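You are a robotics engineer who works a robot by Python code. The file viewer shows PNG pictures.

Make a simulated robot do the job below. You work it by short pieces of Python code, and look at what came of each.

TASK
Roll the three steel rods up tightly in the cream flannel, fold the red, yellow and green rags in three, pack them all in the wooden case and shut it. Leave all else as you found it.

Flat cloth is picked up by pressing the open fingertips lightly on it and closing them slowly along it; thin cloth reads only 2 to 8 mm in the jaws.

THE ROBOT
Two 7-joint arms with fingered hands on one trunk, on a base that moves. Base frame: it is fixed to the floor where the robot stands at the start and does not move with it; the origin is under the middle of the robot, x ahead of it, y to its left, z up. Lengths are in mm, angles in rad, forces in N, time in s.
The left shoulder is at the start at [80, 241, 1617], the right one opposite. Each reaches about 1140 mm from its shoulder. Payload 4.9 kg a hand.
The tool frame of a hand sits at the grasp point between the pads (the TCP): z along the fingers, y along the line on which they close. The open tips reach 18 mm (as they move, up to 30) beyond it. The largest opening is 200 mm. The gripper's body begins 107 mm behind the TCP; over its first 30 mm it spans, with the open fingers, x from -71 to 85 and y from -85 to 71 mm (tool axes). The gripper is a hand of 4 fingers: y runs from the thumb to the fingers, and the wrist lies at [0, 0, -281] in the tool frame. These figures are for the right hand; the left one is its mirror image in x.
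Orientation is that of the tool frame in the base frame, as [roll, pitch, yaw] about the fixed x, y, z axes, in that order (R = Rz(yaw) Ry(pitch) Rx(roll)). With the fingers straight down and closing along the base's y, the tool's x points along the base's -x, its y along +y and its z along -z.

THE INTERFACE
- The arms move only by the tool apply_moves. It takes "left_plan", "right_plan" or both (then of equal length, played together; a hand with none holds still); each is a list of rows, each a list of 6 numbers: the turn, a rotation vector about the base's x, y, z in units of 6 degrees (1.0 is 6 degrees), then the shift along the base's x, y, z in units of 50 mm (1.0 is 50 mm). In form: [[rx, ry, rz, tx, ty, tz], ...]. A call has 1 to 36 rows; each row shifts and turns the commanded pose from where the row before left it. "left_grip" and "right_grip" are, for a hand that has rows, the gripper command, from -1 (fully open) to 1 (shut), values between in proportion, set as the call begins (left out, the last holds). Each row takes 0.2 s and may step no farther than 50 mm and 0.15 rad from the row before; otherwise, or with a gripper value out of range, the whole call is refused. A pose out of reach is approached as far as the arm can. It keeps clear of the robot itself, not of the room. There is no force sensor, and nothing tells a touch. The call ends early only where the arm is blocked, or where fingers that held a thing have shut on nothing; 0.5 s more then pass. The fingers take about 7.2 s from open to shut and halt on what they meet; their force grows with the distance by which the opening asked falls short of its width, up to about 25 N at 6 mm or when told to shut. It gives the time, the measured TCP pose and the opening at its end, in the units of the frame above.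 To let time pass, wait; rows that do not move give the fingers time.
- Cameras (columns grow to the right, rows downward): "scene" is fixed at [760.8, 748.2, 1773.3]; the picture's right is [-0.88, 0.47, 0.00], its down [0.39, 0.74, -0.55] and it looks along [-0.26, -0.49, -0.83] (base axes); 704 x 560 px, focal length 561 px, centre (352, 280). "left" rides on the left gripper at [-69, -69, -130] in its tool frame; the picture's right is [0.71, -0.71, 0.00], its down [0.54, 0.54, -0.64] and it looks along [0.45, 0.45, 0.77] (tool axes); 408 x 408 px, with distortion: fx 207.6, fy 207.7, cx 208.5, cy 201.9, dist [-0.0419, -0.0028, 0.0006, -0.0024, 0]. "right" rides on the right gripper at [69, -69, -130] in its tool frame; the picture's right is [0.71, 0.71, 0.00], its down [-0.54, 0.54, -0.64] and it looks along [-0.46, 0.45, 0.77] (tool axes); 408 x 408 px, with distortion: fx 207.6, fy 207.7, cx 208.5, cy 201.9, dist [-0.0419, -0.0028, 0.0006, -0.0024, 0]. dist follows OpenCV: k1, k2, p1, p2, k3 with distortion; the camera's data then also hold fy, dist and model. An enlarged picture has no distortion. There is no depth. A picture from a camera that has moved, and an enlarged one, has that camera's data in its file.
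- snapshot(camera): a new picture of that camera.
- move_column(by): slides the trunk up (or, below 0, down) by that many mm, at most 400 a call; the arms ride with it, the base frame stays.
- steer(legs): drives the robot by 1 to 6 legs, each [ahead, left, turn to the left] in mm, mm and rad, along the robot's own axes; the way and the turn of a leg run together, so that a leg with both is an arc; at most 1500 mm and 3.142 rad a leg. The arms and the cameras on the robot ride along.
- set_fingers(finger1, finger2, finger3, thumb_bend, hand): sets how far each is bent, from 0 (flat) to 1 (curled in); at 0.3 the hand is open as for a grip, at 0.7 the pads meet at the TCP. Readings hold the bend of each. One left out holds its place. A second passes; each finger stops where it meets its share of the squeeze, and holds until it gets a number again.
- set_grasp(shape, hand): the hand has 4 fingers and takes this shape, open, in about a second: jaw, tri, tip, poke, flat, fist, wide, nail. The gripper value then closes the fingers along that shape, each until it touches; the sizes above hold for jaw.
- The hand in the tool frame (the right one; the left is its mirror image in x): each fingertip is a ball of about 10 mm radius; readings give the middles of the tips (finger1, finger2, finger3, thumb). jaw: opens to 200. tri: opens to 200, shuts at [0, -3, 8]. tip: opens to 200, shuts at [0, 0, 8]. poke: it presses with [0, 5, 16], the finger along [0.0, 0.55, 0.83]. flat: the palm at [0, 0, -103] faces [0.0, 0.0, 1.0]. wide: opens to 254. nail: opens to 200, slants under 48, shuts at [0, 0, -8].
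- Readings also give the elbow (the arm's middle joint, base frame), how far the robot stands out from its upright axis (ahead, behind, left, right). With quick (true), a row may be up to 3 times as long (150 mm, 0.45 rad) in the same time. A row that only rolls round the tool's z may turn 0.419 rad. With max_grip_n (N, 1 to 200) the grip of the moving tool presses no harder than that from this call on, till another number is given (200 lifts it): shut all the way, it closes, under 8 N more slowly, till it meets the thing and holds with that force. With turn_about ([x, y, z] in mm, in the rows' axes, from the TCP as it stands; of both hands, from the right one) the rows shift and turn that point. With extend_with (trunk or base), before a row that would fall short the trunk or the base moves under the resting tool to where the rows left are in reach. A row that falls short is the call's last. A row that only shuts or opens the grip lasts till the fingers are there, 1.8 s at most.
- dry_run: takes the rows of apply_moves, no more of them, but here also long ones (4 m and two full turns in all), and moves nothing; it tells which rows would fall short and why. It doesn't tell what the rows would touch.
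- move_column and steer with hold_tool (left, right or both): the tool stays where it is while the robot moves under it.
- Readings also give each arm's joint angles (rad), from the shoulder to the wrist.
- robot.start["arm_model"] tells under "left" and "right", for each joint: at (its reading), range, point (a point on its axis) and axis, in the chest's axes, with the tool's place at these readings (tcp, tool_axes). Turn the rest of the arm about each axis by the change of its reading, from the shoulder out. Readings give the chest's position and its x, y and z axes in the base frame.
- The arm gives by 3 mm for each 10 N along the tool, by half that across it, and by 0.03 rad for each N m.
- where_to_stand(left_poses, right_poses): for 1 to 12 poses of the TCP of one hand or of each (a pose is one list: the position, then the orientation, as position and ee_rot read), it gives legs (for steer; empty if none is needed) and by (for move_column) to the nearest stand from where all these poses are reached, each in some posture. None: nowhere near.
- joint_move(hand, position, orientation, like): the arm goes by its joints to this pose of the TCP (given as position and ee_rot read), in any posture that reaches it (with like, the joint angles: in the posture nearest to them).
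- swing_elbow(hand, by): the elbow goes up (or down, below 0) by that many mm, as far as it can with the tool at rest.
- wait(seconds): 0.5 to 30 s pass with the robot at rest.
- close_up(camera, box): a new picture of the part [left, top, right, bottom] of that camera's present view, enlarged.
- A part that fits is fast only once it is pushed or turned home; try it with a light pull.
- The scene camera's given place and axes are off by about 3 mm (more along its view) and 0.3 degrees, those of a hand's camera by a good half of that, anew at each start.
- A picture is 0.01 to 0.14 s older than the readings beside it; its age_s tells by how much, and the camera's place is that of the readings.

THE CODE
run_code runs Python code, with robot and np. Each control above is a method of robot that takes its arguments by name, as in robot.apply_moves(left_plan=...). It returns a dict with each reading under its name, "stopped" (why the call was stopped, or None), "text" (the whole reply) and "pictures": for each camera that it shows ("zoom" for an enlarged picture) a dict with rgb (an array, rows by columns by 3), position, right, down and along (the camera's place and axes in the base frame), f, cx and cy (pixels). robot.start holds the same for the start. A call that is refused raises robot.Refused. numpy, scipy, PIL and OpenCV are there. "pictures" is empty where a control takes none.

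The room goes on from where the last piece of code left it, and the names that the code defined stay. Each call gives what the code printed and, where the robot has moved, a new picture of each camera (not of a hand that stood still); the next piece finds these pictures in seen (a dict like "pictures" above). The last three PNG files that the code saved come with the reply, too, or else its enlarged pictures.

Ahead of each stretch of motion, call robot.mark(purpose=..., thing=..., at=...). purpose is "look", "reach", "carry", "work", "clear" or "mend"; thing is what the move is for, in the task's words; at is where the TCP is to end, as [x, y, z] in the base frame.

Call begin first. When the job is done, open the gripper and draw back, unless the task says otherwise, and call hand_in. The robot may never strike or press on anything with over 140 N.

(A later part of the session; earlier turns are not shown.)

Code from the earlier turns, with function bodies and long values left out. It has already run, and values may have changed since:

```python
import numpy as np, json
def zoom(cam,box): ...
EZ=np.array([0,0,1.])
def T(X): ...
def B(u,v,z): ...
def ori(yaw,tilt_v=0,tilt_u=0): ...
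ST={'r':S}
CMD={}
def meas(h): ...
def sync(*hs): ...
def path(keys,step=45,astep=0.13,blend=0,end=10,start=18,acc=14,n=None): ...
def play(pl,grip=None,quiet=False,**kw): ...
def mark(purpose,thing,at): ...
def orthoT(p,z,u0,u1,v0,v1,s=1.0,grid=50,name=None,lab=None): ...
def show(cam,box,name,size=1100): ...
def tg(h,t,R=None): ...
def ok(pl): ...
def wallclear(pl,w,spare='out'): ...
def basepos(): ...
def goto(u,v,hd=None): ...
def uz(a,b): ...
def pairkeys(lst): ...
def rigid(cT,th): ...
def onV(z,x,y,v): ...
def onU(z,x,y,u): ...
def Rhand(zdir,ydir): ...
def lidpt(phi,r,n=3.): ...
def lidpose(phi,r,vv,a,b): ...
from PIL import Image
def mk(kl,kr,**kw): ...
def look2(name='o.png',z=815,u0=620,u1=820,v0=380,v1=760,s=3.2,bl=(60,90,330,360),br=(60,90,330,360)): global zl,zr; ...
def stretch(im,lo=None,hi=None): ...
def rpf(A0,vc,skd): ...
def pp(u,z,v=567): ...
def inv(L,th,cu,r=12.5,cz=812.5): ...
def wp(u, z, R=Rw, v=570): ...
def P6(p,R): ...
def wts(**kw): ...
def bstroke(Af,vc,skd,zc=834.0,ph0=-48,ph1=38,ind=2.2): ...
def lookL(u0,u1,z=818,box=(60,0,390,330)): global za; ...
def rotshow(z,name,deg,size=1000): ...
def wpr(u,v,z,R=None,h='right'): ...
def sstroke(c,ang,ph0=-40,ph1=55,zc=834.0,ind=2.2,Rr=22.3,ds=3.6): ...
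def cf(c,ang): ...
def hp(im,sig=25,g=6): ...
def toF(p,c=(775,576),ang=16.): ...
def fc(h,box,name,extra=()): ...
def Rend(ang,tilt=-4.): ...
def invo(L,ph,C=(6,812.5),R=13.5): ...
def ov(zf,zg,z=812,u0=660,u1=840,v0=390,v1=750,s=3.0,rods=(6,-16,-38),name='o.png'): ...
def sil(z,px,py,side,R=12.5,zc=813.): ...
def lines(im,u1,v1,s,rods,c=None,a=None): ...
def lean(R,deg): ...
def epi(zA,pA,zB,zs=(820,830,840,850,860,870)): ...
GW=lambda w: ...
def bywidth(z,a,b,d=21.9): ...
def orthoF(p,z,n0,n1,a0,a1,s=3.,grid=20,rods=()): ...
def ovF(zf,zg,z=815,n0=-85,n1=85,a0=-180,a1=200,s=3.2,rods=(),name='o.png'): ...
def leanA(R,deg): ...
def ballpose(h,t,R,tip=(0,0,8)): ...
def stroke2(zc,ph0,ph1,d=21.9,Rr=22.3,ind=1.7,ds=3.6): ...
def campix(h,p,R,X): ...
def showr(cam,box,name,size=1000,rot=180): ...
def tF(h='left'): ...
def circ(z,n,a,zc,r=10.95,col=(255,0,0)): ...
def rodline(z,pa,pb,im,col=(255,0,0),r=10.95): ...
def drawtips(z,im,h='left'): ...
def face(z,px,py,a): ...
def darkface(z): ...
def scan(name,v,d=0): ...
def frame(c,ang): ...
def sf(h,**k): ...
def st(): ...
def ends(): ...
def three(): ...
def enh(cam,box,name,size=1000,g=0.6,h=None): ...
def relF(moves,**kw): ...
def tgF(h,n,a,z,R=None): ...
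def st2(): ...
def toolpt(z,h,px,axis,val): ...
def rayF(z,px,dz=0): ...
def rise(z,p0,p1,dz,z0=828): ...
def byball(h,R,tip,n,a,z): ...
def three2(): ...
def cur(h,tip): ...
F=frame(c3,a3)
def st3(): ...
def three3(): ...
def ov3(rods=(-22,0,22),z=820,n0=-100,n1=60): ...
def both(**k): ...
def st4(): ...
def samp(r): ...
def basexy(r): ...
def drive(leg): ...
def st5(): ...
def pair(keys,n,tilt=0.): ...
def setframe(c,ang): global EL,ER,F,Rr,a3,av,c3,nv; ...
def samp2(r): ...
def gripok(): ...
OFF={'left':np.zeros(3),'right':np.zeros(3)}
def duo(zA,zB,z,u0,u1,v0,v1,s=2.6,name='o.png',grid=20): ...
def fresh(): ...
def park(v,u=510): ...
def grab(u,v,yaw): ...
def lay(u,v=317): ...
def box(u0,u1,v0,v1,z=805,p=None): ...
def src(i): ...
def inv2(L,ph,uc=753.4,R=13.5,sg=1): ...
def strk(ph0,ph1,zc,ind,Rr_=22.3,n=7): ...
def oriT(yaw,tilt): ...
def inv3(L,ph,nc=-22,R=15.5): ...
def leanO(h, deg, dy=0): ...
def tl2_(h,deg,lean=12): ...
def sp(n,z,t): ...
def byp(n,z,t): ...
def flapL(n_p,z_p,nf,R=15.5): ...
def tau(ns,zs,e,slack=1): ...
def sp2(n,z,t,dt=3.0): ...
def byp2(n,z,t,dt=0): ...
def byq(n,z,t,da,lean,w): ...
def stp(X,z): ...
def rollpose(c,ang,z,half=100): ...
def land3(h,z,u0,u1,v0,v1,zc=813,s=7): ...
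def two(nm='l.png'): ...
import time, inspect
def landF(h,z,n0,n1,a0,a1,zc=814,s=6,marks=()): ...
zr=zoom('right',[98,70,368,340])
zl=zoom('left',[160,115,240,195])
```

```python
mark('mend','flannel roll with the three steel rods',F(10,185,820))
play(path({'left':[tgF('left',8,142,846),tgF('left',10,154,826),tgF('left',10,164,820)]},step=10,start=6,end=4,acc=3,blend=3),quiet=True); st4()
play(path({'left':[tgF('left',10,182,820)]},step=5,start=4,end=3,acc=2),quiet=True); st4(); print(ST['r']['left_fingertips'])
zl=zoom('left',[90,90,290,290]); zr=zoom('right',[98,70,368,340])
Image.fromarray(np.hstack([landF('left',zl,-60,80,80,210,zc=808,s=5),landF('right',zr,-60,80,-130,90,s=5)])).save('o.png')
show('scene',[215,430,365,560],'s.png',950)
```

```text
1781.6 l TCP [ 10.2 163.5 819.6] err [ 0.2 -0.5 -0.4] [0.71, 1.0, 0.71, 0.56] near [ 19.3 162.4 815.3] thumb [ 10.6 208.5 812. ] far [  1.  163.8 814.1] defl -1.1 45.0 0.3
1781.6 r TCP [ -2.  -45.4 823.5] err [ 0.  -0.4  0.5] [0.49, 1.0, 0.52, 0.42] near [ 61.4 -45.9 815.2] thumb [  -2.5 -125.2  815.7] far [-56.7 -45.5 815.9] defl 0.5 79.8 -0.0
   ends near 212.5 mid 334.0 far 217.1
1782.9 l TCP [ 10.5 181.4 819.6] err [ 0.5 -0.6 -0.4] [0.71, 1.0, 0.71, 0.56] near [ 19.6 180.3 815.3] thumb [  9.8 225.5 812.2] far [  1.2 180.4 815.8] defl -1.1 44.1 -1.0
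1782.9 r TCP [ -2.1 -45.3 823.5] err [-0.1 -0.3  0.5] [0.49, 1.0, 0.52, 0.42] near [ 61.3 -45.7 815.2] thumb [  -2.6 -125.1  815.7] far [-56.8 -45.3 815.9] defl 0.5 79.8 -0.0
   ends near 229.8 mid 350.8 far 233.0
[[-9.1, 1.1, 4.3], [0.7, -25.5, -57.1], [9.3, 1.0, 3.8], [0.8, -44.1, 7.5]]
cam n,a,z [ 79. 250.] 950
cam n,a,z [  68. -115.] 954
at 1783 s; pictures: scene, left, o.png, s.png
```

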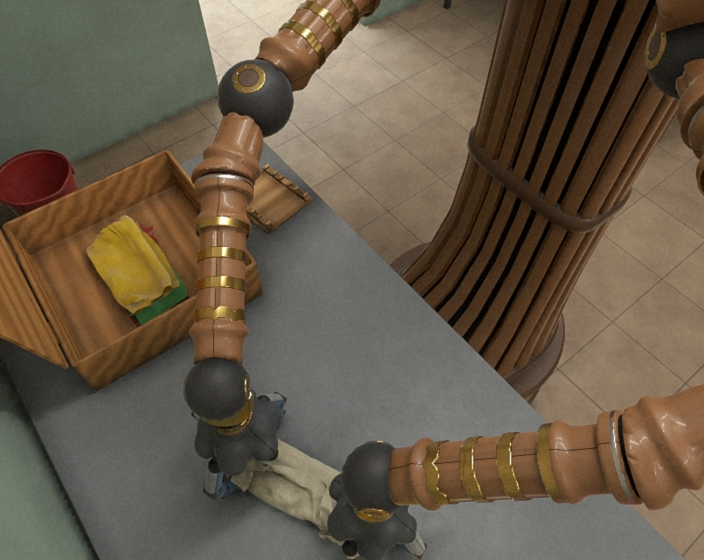

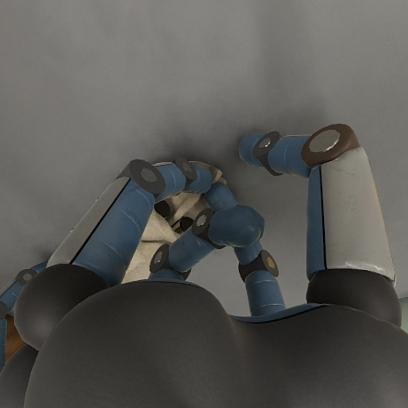

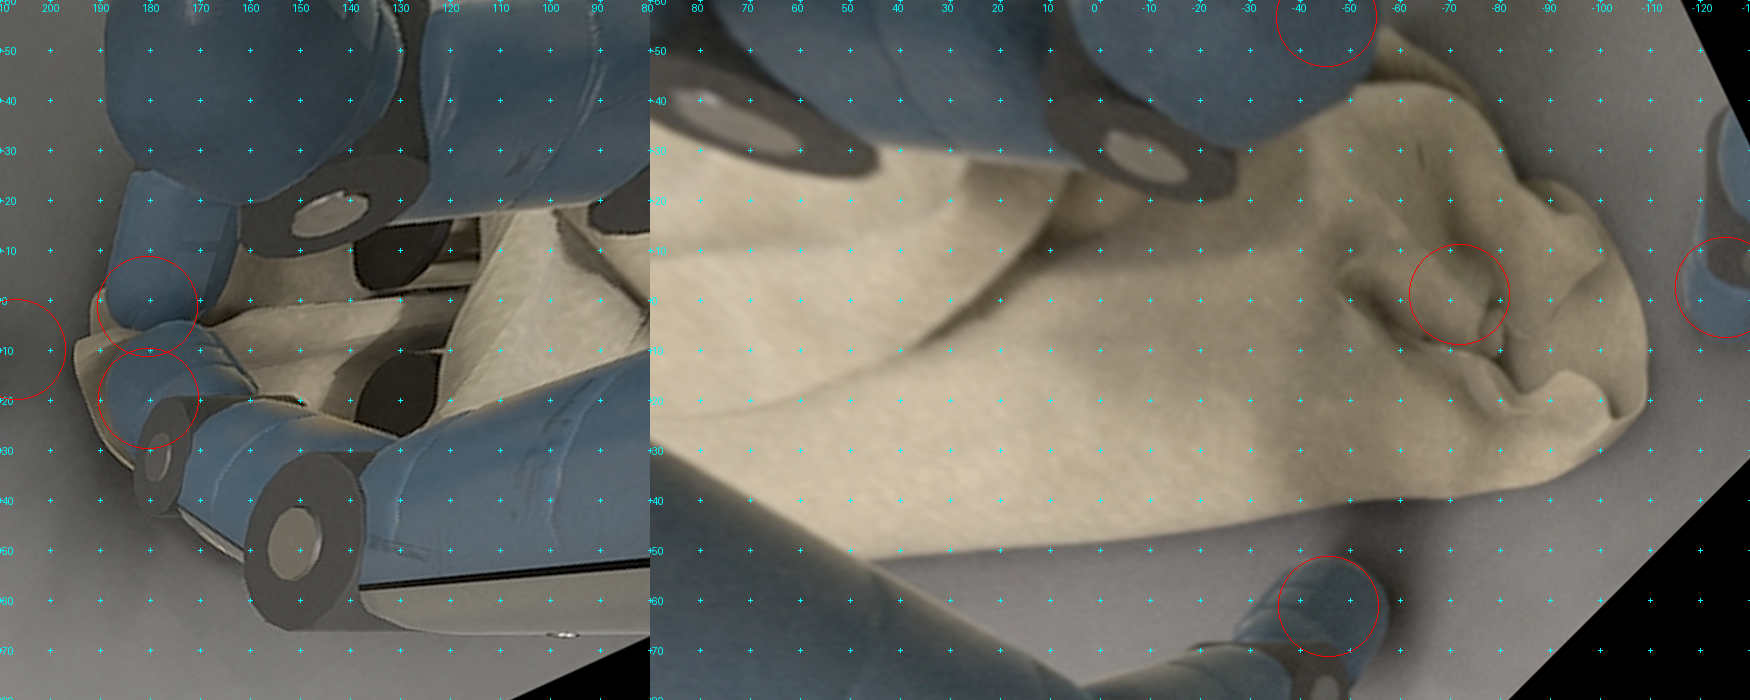

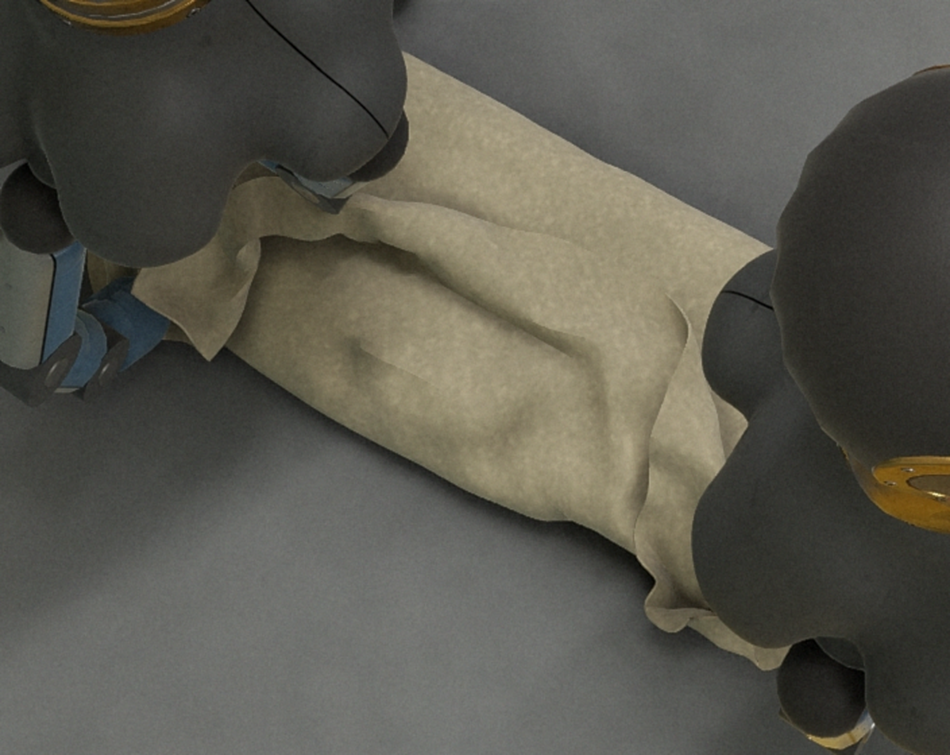

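```python
print(ST['r']['left_joint angles'],ST['r']['right_joint angles'],ST['r']['left_elbow'],ST['r']['right_elbow'],T(CMD['left'][0]+OFF['left']))
print([ (j['range']) for j in robot.start['arm_model']['left']['joints']] if 'joints' in robot.start['arm_model']['left'] else robot.start['arm_model']['left'])
def Lo(ang): return ori(-ang-180)
def Ro_(ang): return ori(-ang)
keysL=[(B(700,512,820),Lo(-38)),(B(600,520,820),Lo(-60)),(B(490,505,820),Lo(-76)),(B(280,490,820),Lo(-88)),(B(355,490,806),Lo(-88)),(B(355,490,870),Lo(-88)),(B(480,380,990),Lo(-60)),(B(700,0,990),Lo(-10)),(B(735,-108,990),Lo(1)),(B(735,-108,827),Lo(1))]
keysR=[(B(840,280,880),Ro_(-25)),(B(760,330,900),Ro_(-45)),(B(660,400,900),Ro_(-70)),(B(540,470,900),Ro_(-88)),(B(500,490,880),Ro_(-88)),(B(500,490,820),Ro_(-88)),(B(608,306,990),Ro_(-60)),(B(726,-145,990),Ro_(-10)),(B(733,-256,990),Ro_(1)),(B(733,-256,827),Ro_(1))]
def rows(h,keys):
    out=[];p0,R0=CMD[h]
    for p,R in keys:
        out.append(list((R*R0.inv()).as_rotvec()/np.radians(6))+list((p-p0)/50)); p0,R0=p,R
    return [[float(x) for x in r] for r in out]
for k in (4,6,10):
    try:
        r=robot.dry_run(left_plan=rows('left',keysL[:k]),right_plan=rows('right',keysR[:k])); print(k,r['text'])
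    except Exception as e: print(k,e)
```

```text
[0.829, 1.62, -2.21, 1.607, 1.597, -0.932, -0.459] [-0.119, 1.326, -1.77, 0.792, 1.529, -1.251, -0.981] [351.0, 752.0, 1350.0] [567.0, 81.0, 1237.0] [752.5 487.2 820. ]
{'at': [-1.2617, -0.78435, 1.12347, 2.13297, 0.69586, -1.68791, 1.95669], 'range': [[-1.8675, 1.8675], [-1.15192, 2.16421], [-2.56563, 2.56563], [0.03491, 2.56563], [-2.86234, 2.86234], [-2.00713, 2.00713], [-3.00197, 3.00197]], 'point': [[74.8, 241.1, 110.7], [75.1, 241.1, 0.4], [46.6, 331.3, -94.7], [19.4, 541.2, -329.0], [154.5, 515.1, -344.5], [412.6, 410.3, -310.4], [413.0, 410.2, -380.4]], 'axis': [[-0.003, 0.0001, 1.0], [-0.9526, -0.3042, -0.0029], [0.2127, -0.6728, 0.7086], [-0.2161, -0.7396, -0.6374], [-0.9197, 0.3734, -0.1215], [-0.376, -0.9266, -0.0015], [-0.005, 0.0004, 1.0]], 'slides': [False, False, False, False, False, False, False], 'tcp': [414.1, 410.2, -591.1], 'tool_axes': [[-1.0, -0.0003, -0.005], [-0.0003, 1.0, -0.0004], [0.005, -0.0004, -1.0]]}
4 left hand would fall short: row 4 (row 4: joint 3, 4 at its end (1 is at the shoulder); short by 41.0 mm and 0.035 rad; the last pose is in reach with the trunk moved by 50.0 mm; with extend_with the robot looks for a place from which the rows are in reach)
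left fingertips at the last pose, as now bent (base frame): [[193.0, 521.0, 815.0], [165.0, 526.0, 877.0], [191.0, 539.0, 815.0], [146.0, 523.0, 812.0]]
right fingertips at the last pose, as now bent (base frame): [[459.0, 493.0, 892.0], [476.0, 559.0, 957.0], [443.0, 610.0, 892.0], [530.0, 566.0, 892.0]]
6 left hand would fall short: row 4, 6 (row 4: joint 3, 4 at its end (1 is at the shoulder); short by 41.0 mm and 0.035 rad; the last pose is in reach with the trunk moved by 50.0 mm; with extend_with the robot looks for a place from which the rows are in reach)
left fingertips at the last pose, as now bent (base frame): [[267.0, 534.0, 865.0], [239.0, 539.0, 927.0], [264.0, 552.0, 865.0], [220.0, 536.0, 862.0]]
right fingertips at the last pose, as now bent (base frame): [[416.0, 505.0, 812.0], [433.0, 571.0, 877.0], [400.0, 622.0, 812.0], [487.0, 579.0, 812.0]]
10 left hand would fall short: row 4, 6, 7 (row 4: joint 3, 4 at its end (1 is at the shoulder); short by 41.0 mm and 0.035 rad; another posture of the arm reaches the last pose; with extend_with the robot looks for a place from which the rows are in reach)
left fingertips at the last pose, as now bent (base frame): [[733.0, 16.0, 822.0], [738.0, 44.0, 884.0], [751.0, 19.0, 822.0], [735.0, 63.0, 819.0]]
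right fingertips at the last pose, as now bent (base frame): [[703.0, -136.0, 819.0], [770.0, -152.0, 884.0], [820.0, -118.0, 819.0], [778.0, -206.0, 819.0]]
at 1783 s; pictures: scene
```

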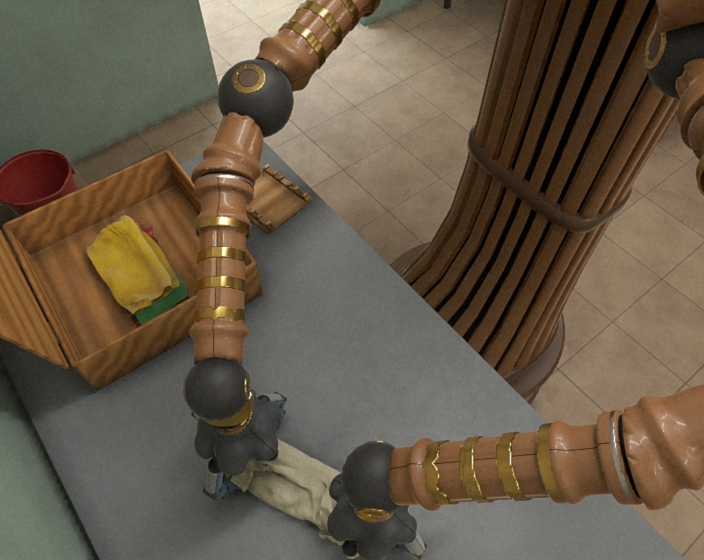

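```python
mark('carry','flannel roll with the three steel rods',B(600,522,823))
pR=CMD['right'][0]; 
pl=path({'right':[(pR+55*EZ,CMD['right'][1])]},step=20,start=10,end=12,acc=8); play(pl,quiet=True)
kl=[tg('left',(722,507,823),Lo(-28)),tg('left',(670,520,823),Lo(-43)),tg('left',(600,524,823),Lo(-58))]
kr=[tg('right',(830,240,905),Ro_(-25)),tg('right',(790,200,930),Ro_(-35)),tg('right',(730,150,950),Ro_(-45))]
pl=path({'left':kl,'right':kr},step=14,start=5,end=5,acc=3,blend=10,astep=0.06)
print(len(pl['left']))
if ok(pl): play(pl); print(ST['r']['left_fingertips'])
zs=zoom('scene',[230,330,480,560]); orthoT(zs,815,520,900,200,620,s=3,grid=50).save('o.png')
zl=zoom('left',[70,100,290,320]); Image.fromarray(np.array(Image.fromarray(zl['rgb']).resize((900,900),Image.LANCZOS))).point(lambda x:int(255*(x/255)**0.7)).save('l.png')
```

```text
17
left t=1788.3 T [600.8 523.3 822.4] err [-0.1 -1.5 -0.3] rot err 0.3 w 31.6 fingers bend [0.71, 1.0, 0.71, 0.56] q [1.11, 1.653, -2.255, 2.004, 1.326, -0.922, 0.393]
right t=1788.3 T [729.5 149.8 951.2] err [-1.  -1.   1.1] rot err 0.2 w 86.5 fingers bend [0.49, 1.0, 0.52, 0.42] q [0.363, 1.527, -1.791, 1.662, 1.503, -1.353, -1.044]
[[-9.1, 1.1, 4.3], [0.7, -25.5, -57.1], [9.1, -0.1, 5.3], [-0.6, -44.7, 8.2]]
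at 1788 s; pictures: scene, right, left, o.png, l.png
```

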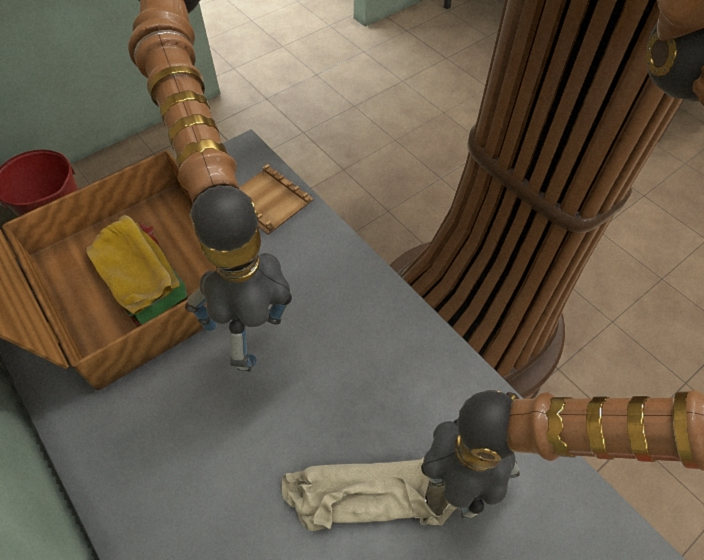

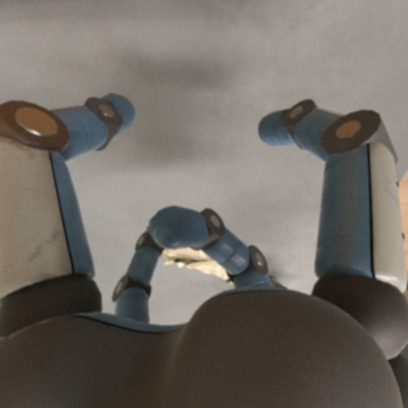

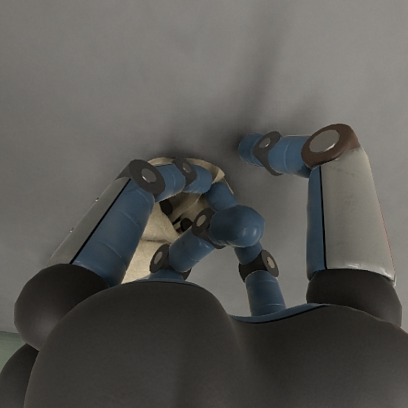

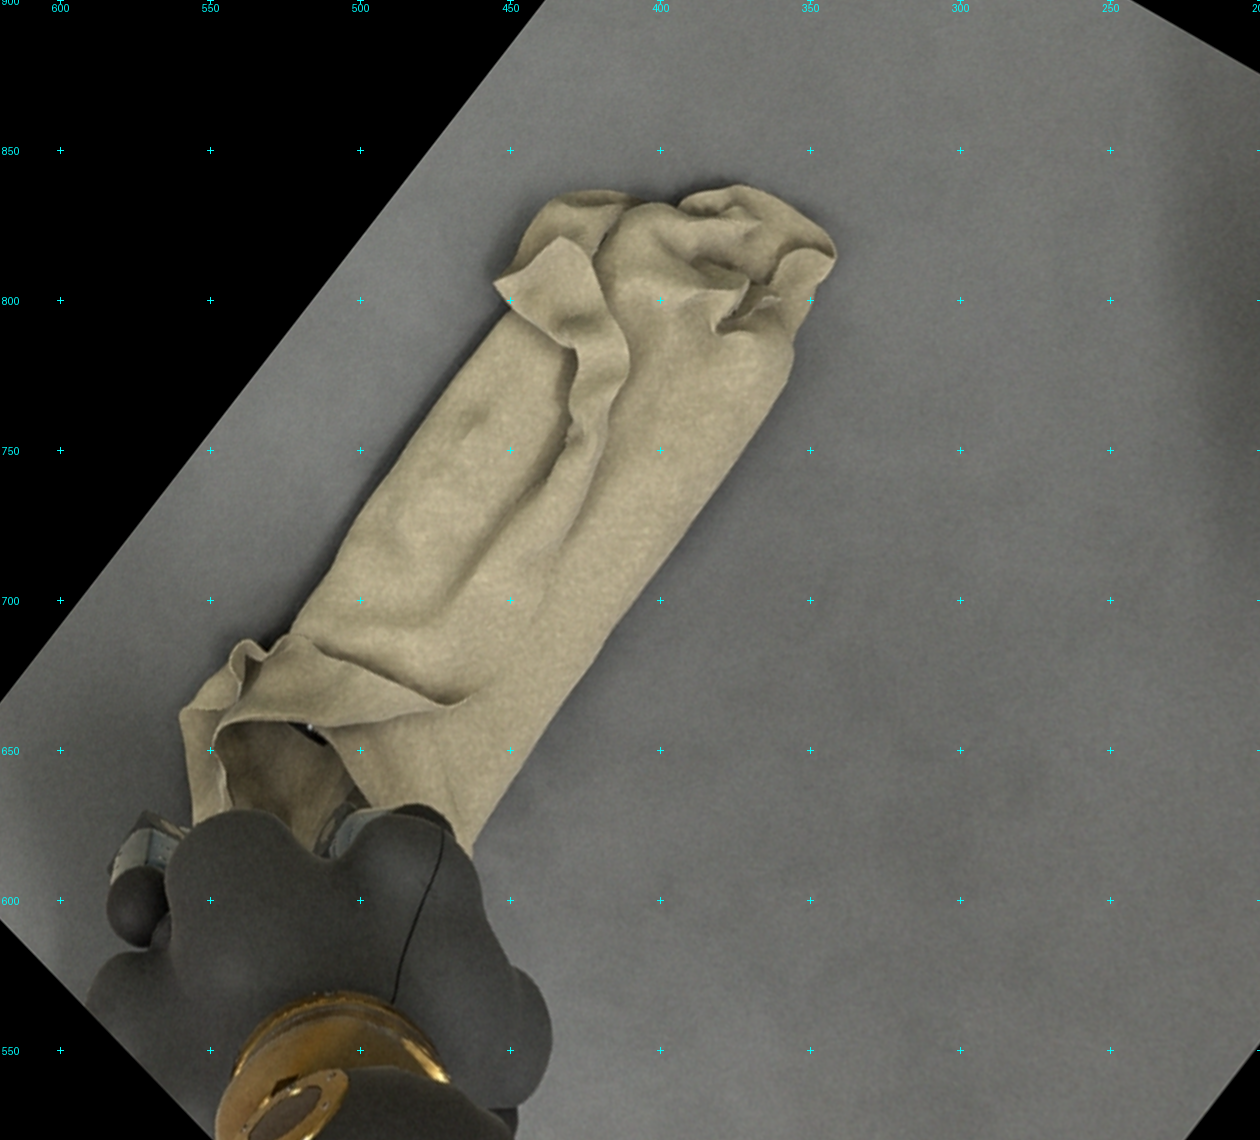

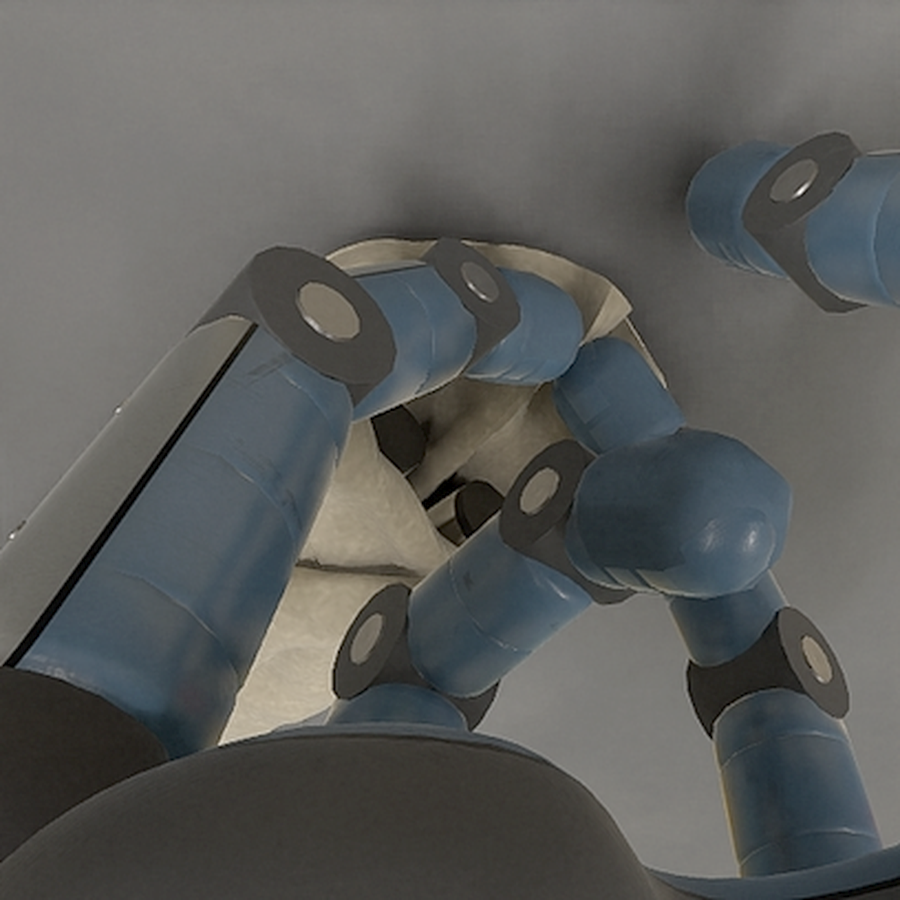

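```python
(bu,bv),h0=basepos(); d=B(-95-bu,275-bv,0)
leg=[float(d[0]*np.cos(h0)+d[1]*np.sin(h0)),float(-d[0]*np.sin(h0)+d[1]*np.cos(h0)),0.0]; print(leg)
mark('carry','flannel roll with the three steel rods',B(300,505,823))
r=robot.steer(legs=[leg],hold_tool='left'); ST['r']=r; print(r['stopped'],basepos(),T(meas('left')[0]),T(meas('right')[0]),r['left_fingertips'],r['chest position'])
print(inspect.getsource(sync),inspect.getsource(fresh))
```

```text
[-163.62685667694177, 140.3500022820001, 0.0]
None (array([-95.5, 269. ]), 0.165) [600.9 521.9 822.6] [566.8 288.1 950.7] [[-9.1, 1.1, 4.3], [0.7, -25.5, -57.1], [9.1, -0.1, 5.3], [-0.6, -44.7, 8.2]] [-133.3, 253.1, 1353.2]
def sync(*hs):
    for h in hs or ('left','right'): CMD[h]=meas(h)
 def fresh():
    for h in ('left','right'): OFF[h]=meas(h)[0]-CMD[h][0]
at 1793 s; pictures: scene, right
```

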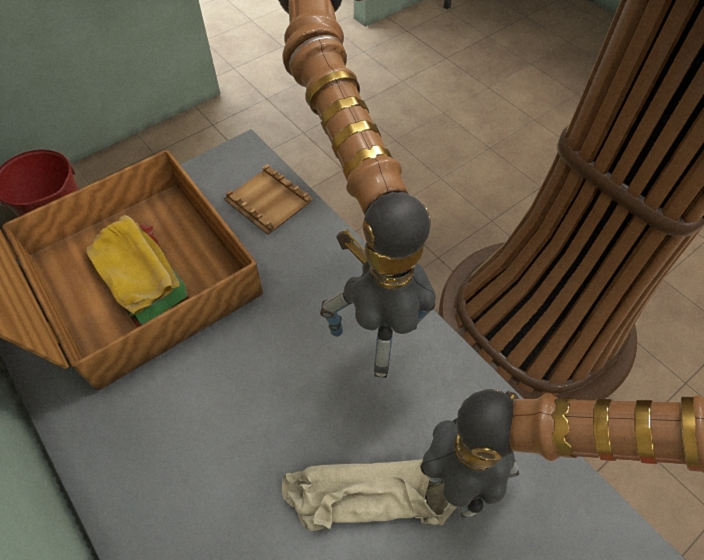

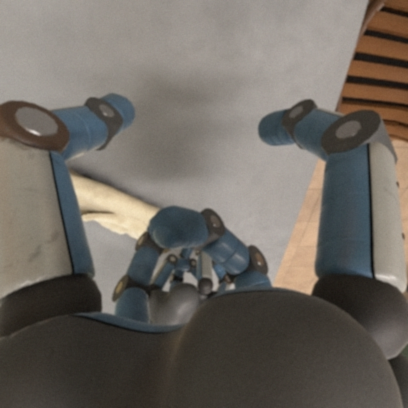

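```python
sync('left','right'); 
for h in OFF: OFF[h]=np.zeros(3)
kl=[tg('left',(520,514,823),Lo(-72)),tg('left',(430,498,823),Lo(-85)),tg('left',(335,492,823),Lo(-88))]
kr=[tg('right',(600,270,950),Ro_(-60)),tg('right',(610,260,950),Ro_(-70)),tg('right',(600,270,950),Ro_(-80))]
pl=path({'left':kl,'right':kr},step=17,start=5,end=4,acc=3,blend=12,astep=0.07)
print(len(pl['left']))
if ok(pl): play(pl); print(ST['r']['left_fingertips'])
zs=zoom('scene',[380,340,640,560]); orthoT(zs,815,300,680,340,640,s=3.4,grid=20).save('o.png')
zl=zoom('left',[70,100,290,320]); Image.fromarray(np.array(Image.fromarray(zl['rgb']).resize((900,900),Image.LANCZOS))).point(lambda x:int(255*(x/255)**0.7)).save('l.png')
```

```text
20
left t=1797.7 T [334.8 492.4 823.4] err [-0.2  0.4  0.4] rot err 0.2 w 31.9 fingers bend [0.71, 1.0, 0.71, 0.56] q [0.935, 1.52, -2.255, 2.309, 1.028, -1.127, 1.484]
right t=1797.7 T [599.1 270.  950.5] err [-0.9  0.   0.5] rot err 0.2 w 86.5 fingers bend [0.49, 1.0, 0.52, 0.42] q [0.37, 1.525, -1.785, 1.578, 1.518, -1.356, -1.751]
[[-9.1, 1.1, 4.3], [0.7, -25.5, -57.1], [9.1, -0.1, 5.3], [-0.6, -44.7, 8.2]]
at 1799 s; pictures: scene, right, left, o.png, l.png
```

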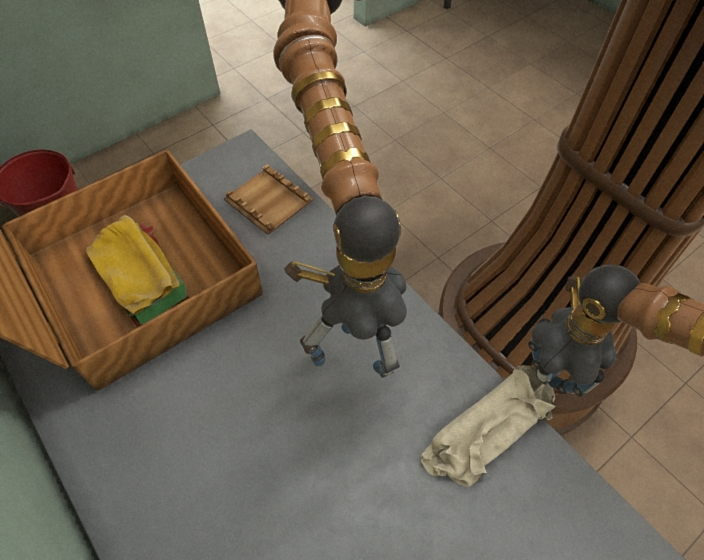

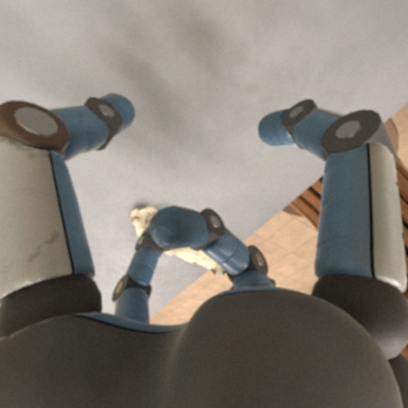

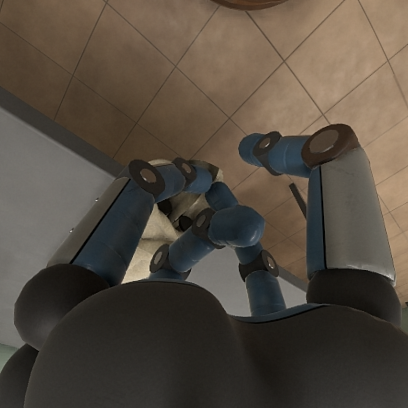

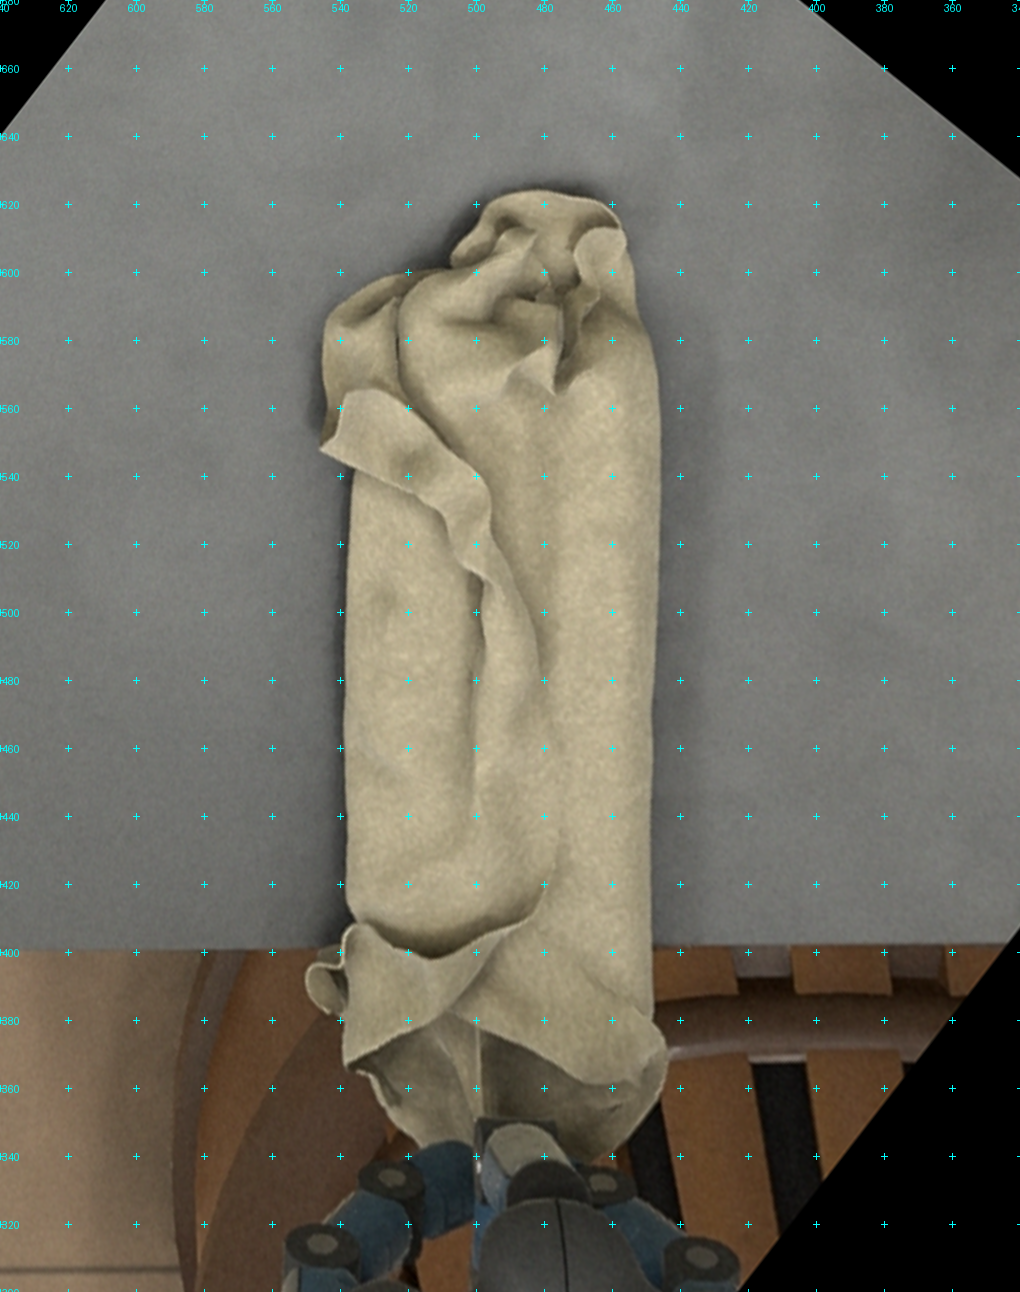

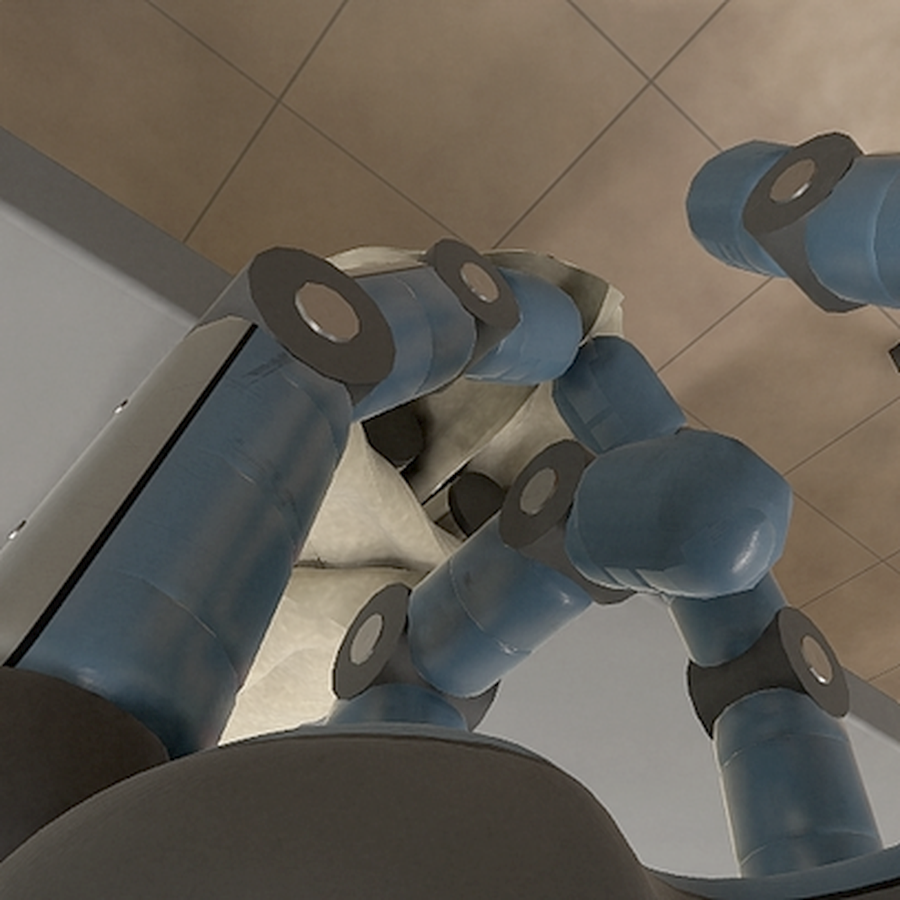

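```python
pl=path({'left':[tg('left',(287,493,820),Lo(-90))],'right':[tg('right',(600,440,930),Ro_(-90))]},step=40,start=10,end=8,acc=8,n=8)
if ok(pl): play(pl)
mark('clear','flannel roll with the three steel rods',B(270,493,880))
ST['r']=robot.set_fingers(hand='left',finger1=0.645,finger3=0.645)
pl=path({'left':[tg('left',(280,493,840),Lo(-90)),tg('left',(265,490,885),Lo(-90))]},step=20,start=8,end=8,acc=6,blend=4)
if ok(pl): play(pl)
ST['r']=robot.set_fingers(hand='left',finger1=0.50,finger3=0.50); ST['r']=robot.wait(seconds=0.8); fresh()
zs=zoom('scene',[420,350,600,500]); orthoT(zs,820,270,600,420,570,s=5,grid=10).rotate(90,expand=True).save('o.png')
zl=zoom('left',[90,110,280,300]); zr=zoom('right',[110,130,300,320])
Image.fromarray(np.hstack([np.array(Image.fromarray(z['rgb']).resize((900,900),Image.LANCZOS)) for z in (zl,zr)])).point(lambda x:int(255*(x/255)**0.8)).save('l.png')
```

```text
left t=1804.5 T [286.8 493.  821. ] err [-0.2  0.   1. ] rot err 0.2 w 31.9 fingers bend [0.71, 1.0, 0.71, 0.56] q [0.983, 1.484, -2.313, 2.403, 0.918, -1.171, 1.593]
right t=1804.5 T [599.8 439.9 929.8] err [-0.2 -0.1 -0.2] rot err 0.3 w 86.5 fingers bend [0.49, 1.0, 0.52, 0.42] q [0.007, 1.473, -1.763, 1.248, 1.536, -1.354, -1.883]
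left t=1807.5 T [264.8 490.3 885.7] err [-0.2  0.3  0.7] rot err 0.2 w 36.0 fingers bend [0.64, 1.0, 0.64, 0.56] q [1.004, 1.573, -2.22, 2.548, 1.007, -1.225, 1.648]
at 1810 s; pictures: scene, right, left, o.png, l.png
```

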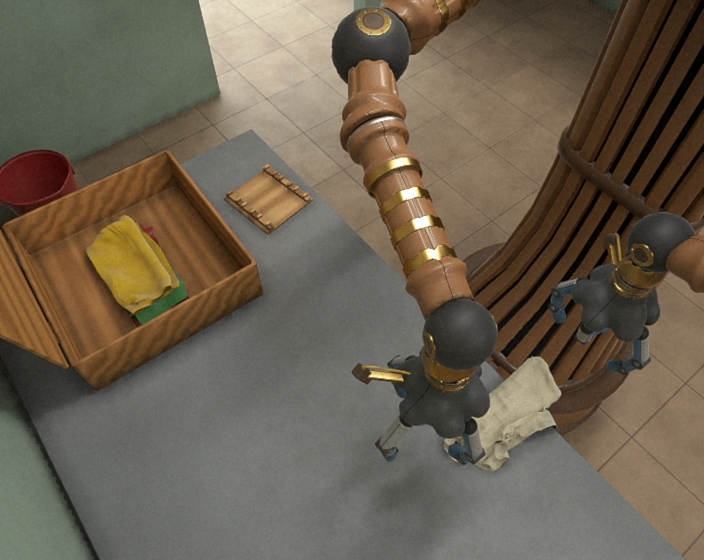

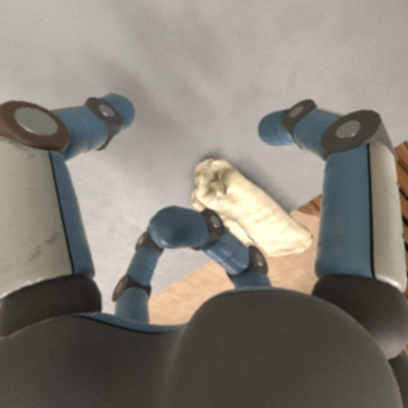

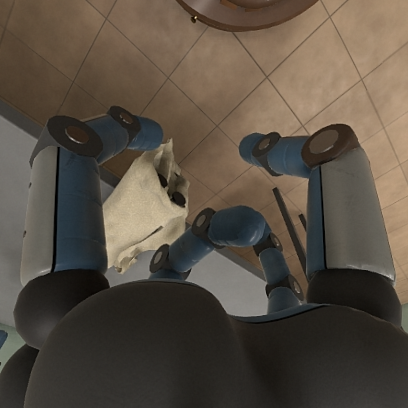

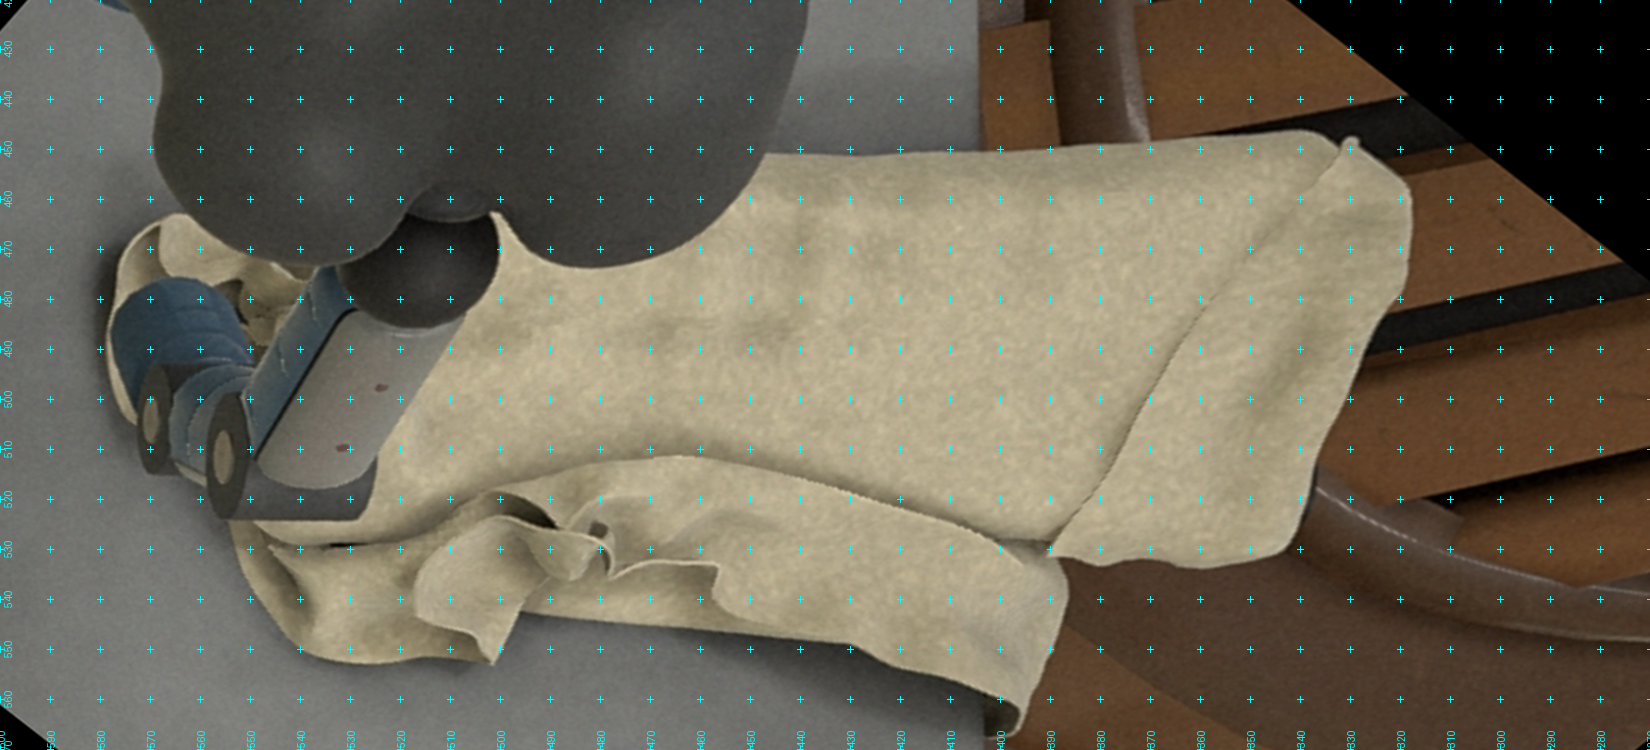

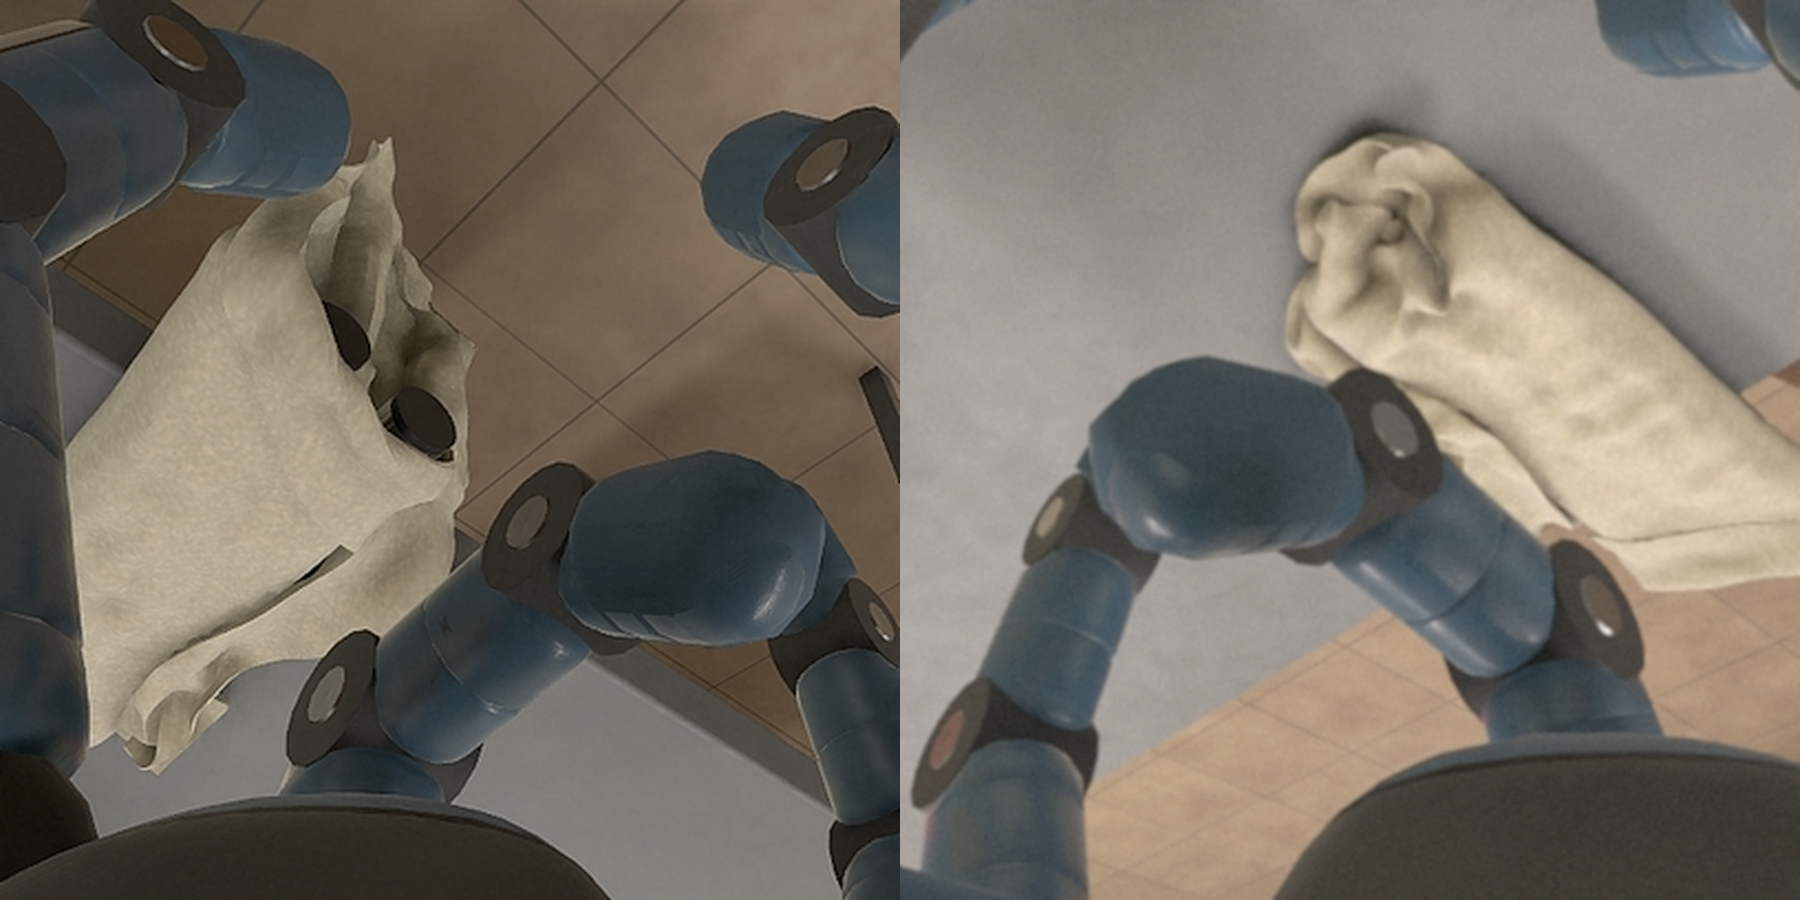

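```python
show('scene',[465,375,570,480],'s.png',1100)
zl=zoom('left',[105,175,215,285])
Image.fromarray(np.array(Image.fromarray(zl['rgb']).resize((1100,1100),Image.LANCZOS))).point(lambda x:int(255*(x/255)**0.7)).save('l.png')
print(T(zl['position']))
```

```text
[ 196.3  421.5 1016.2]
at 1810 s; pictures: s.png, l.png
```

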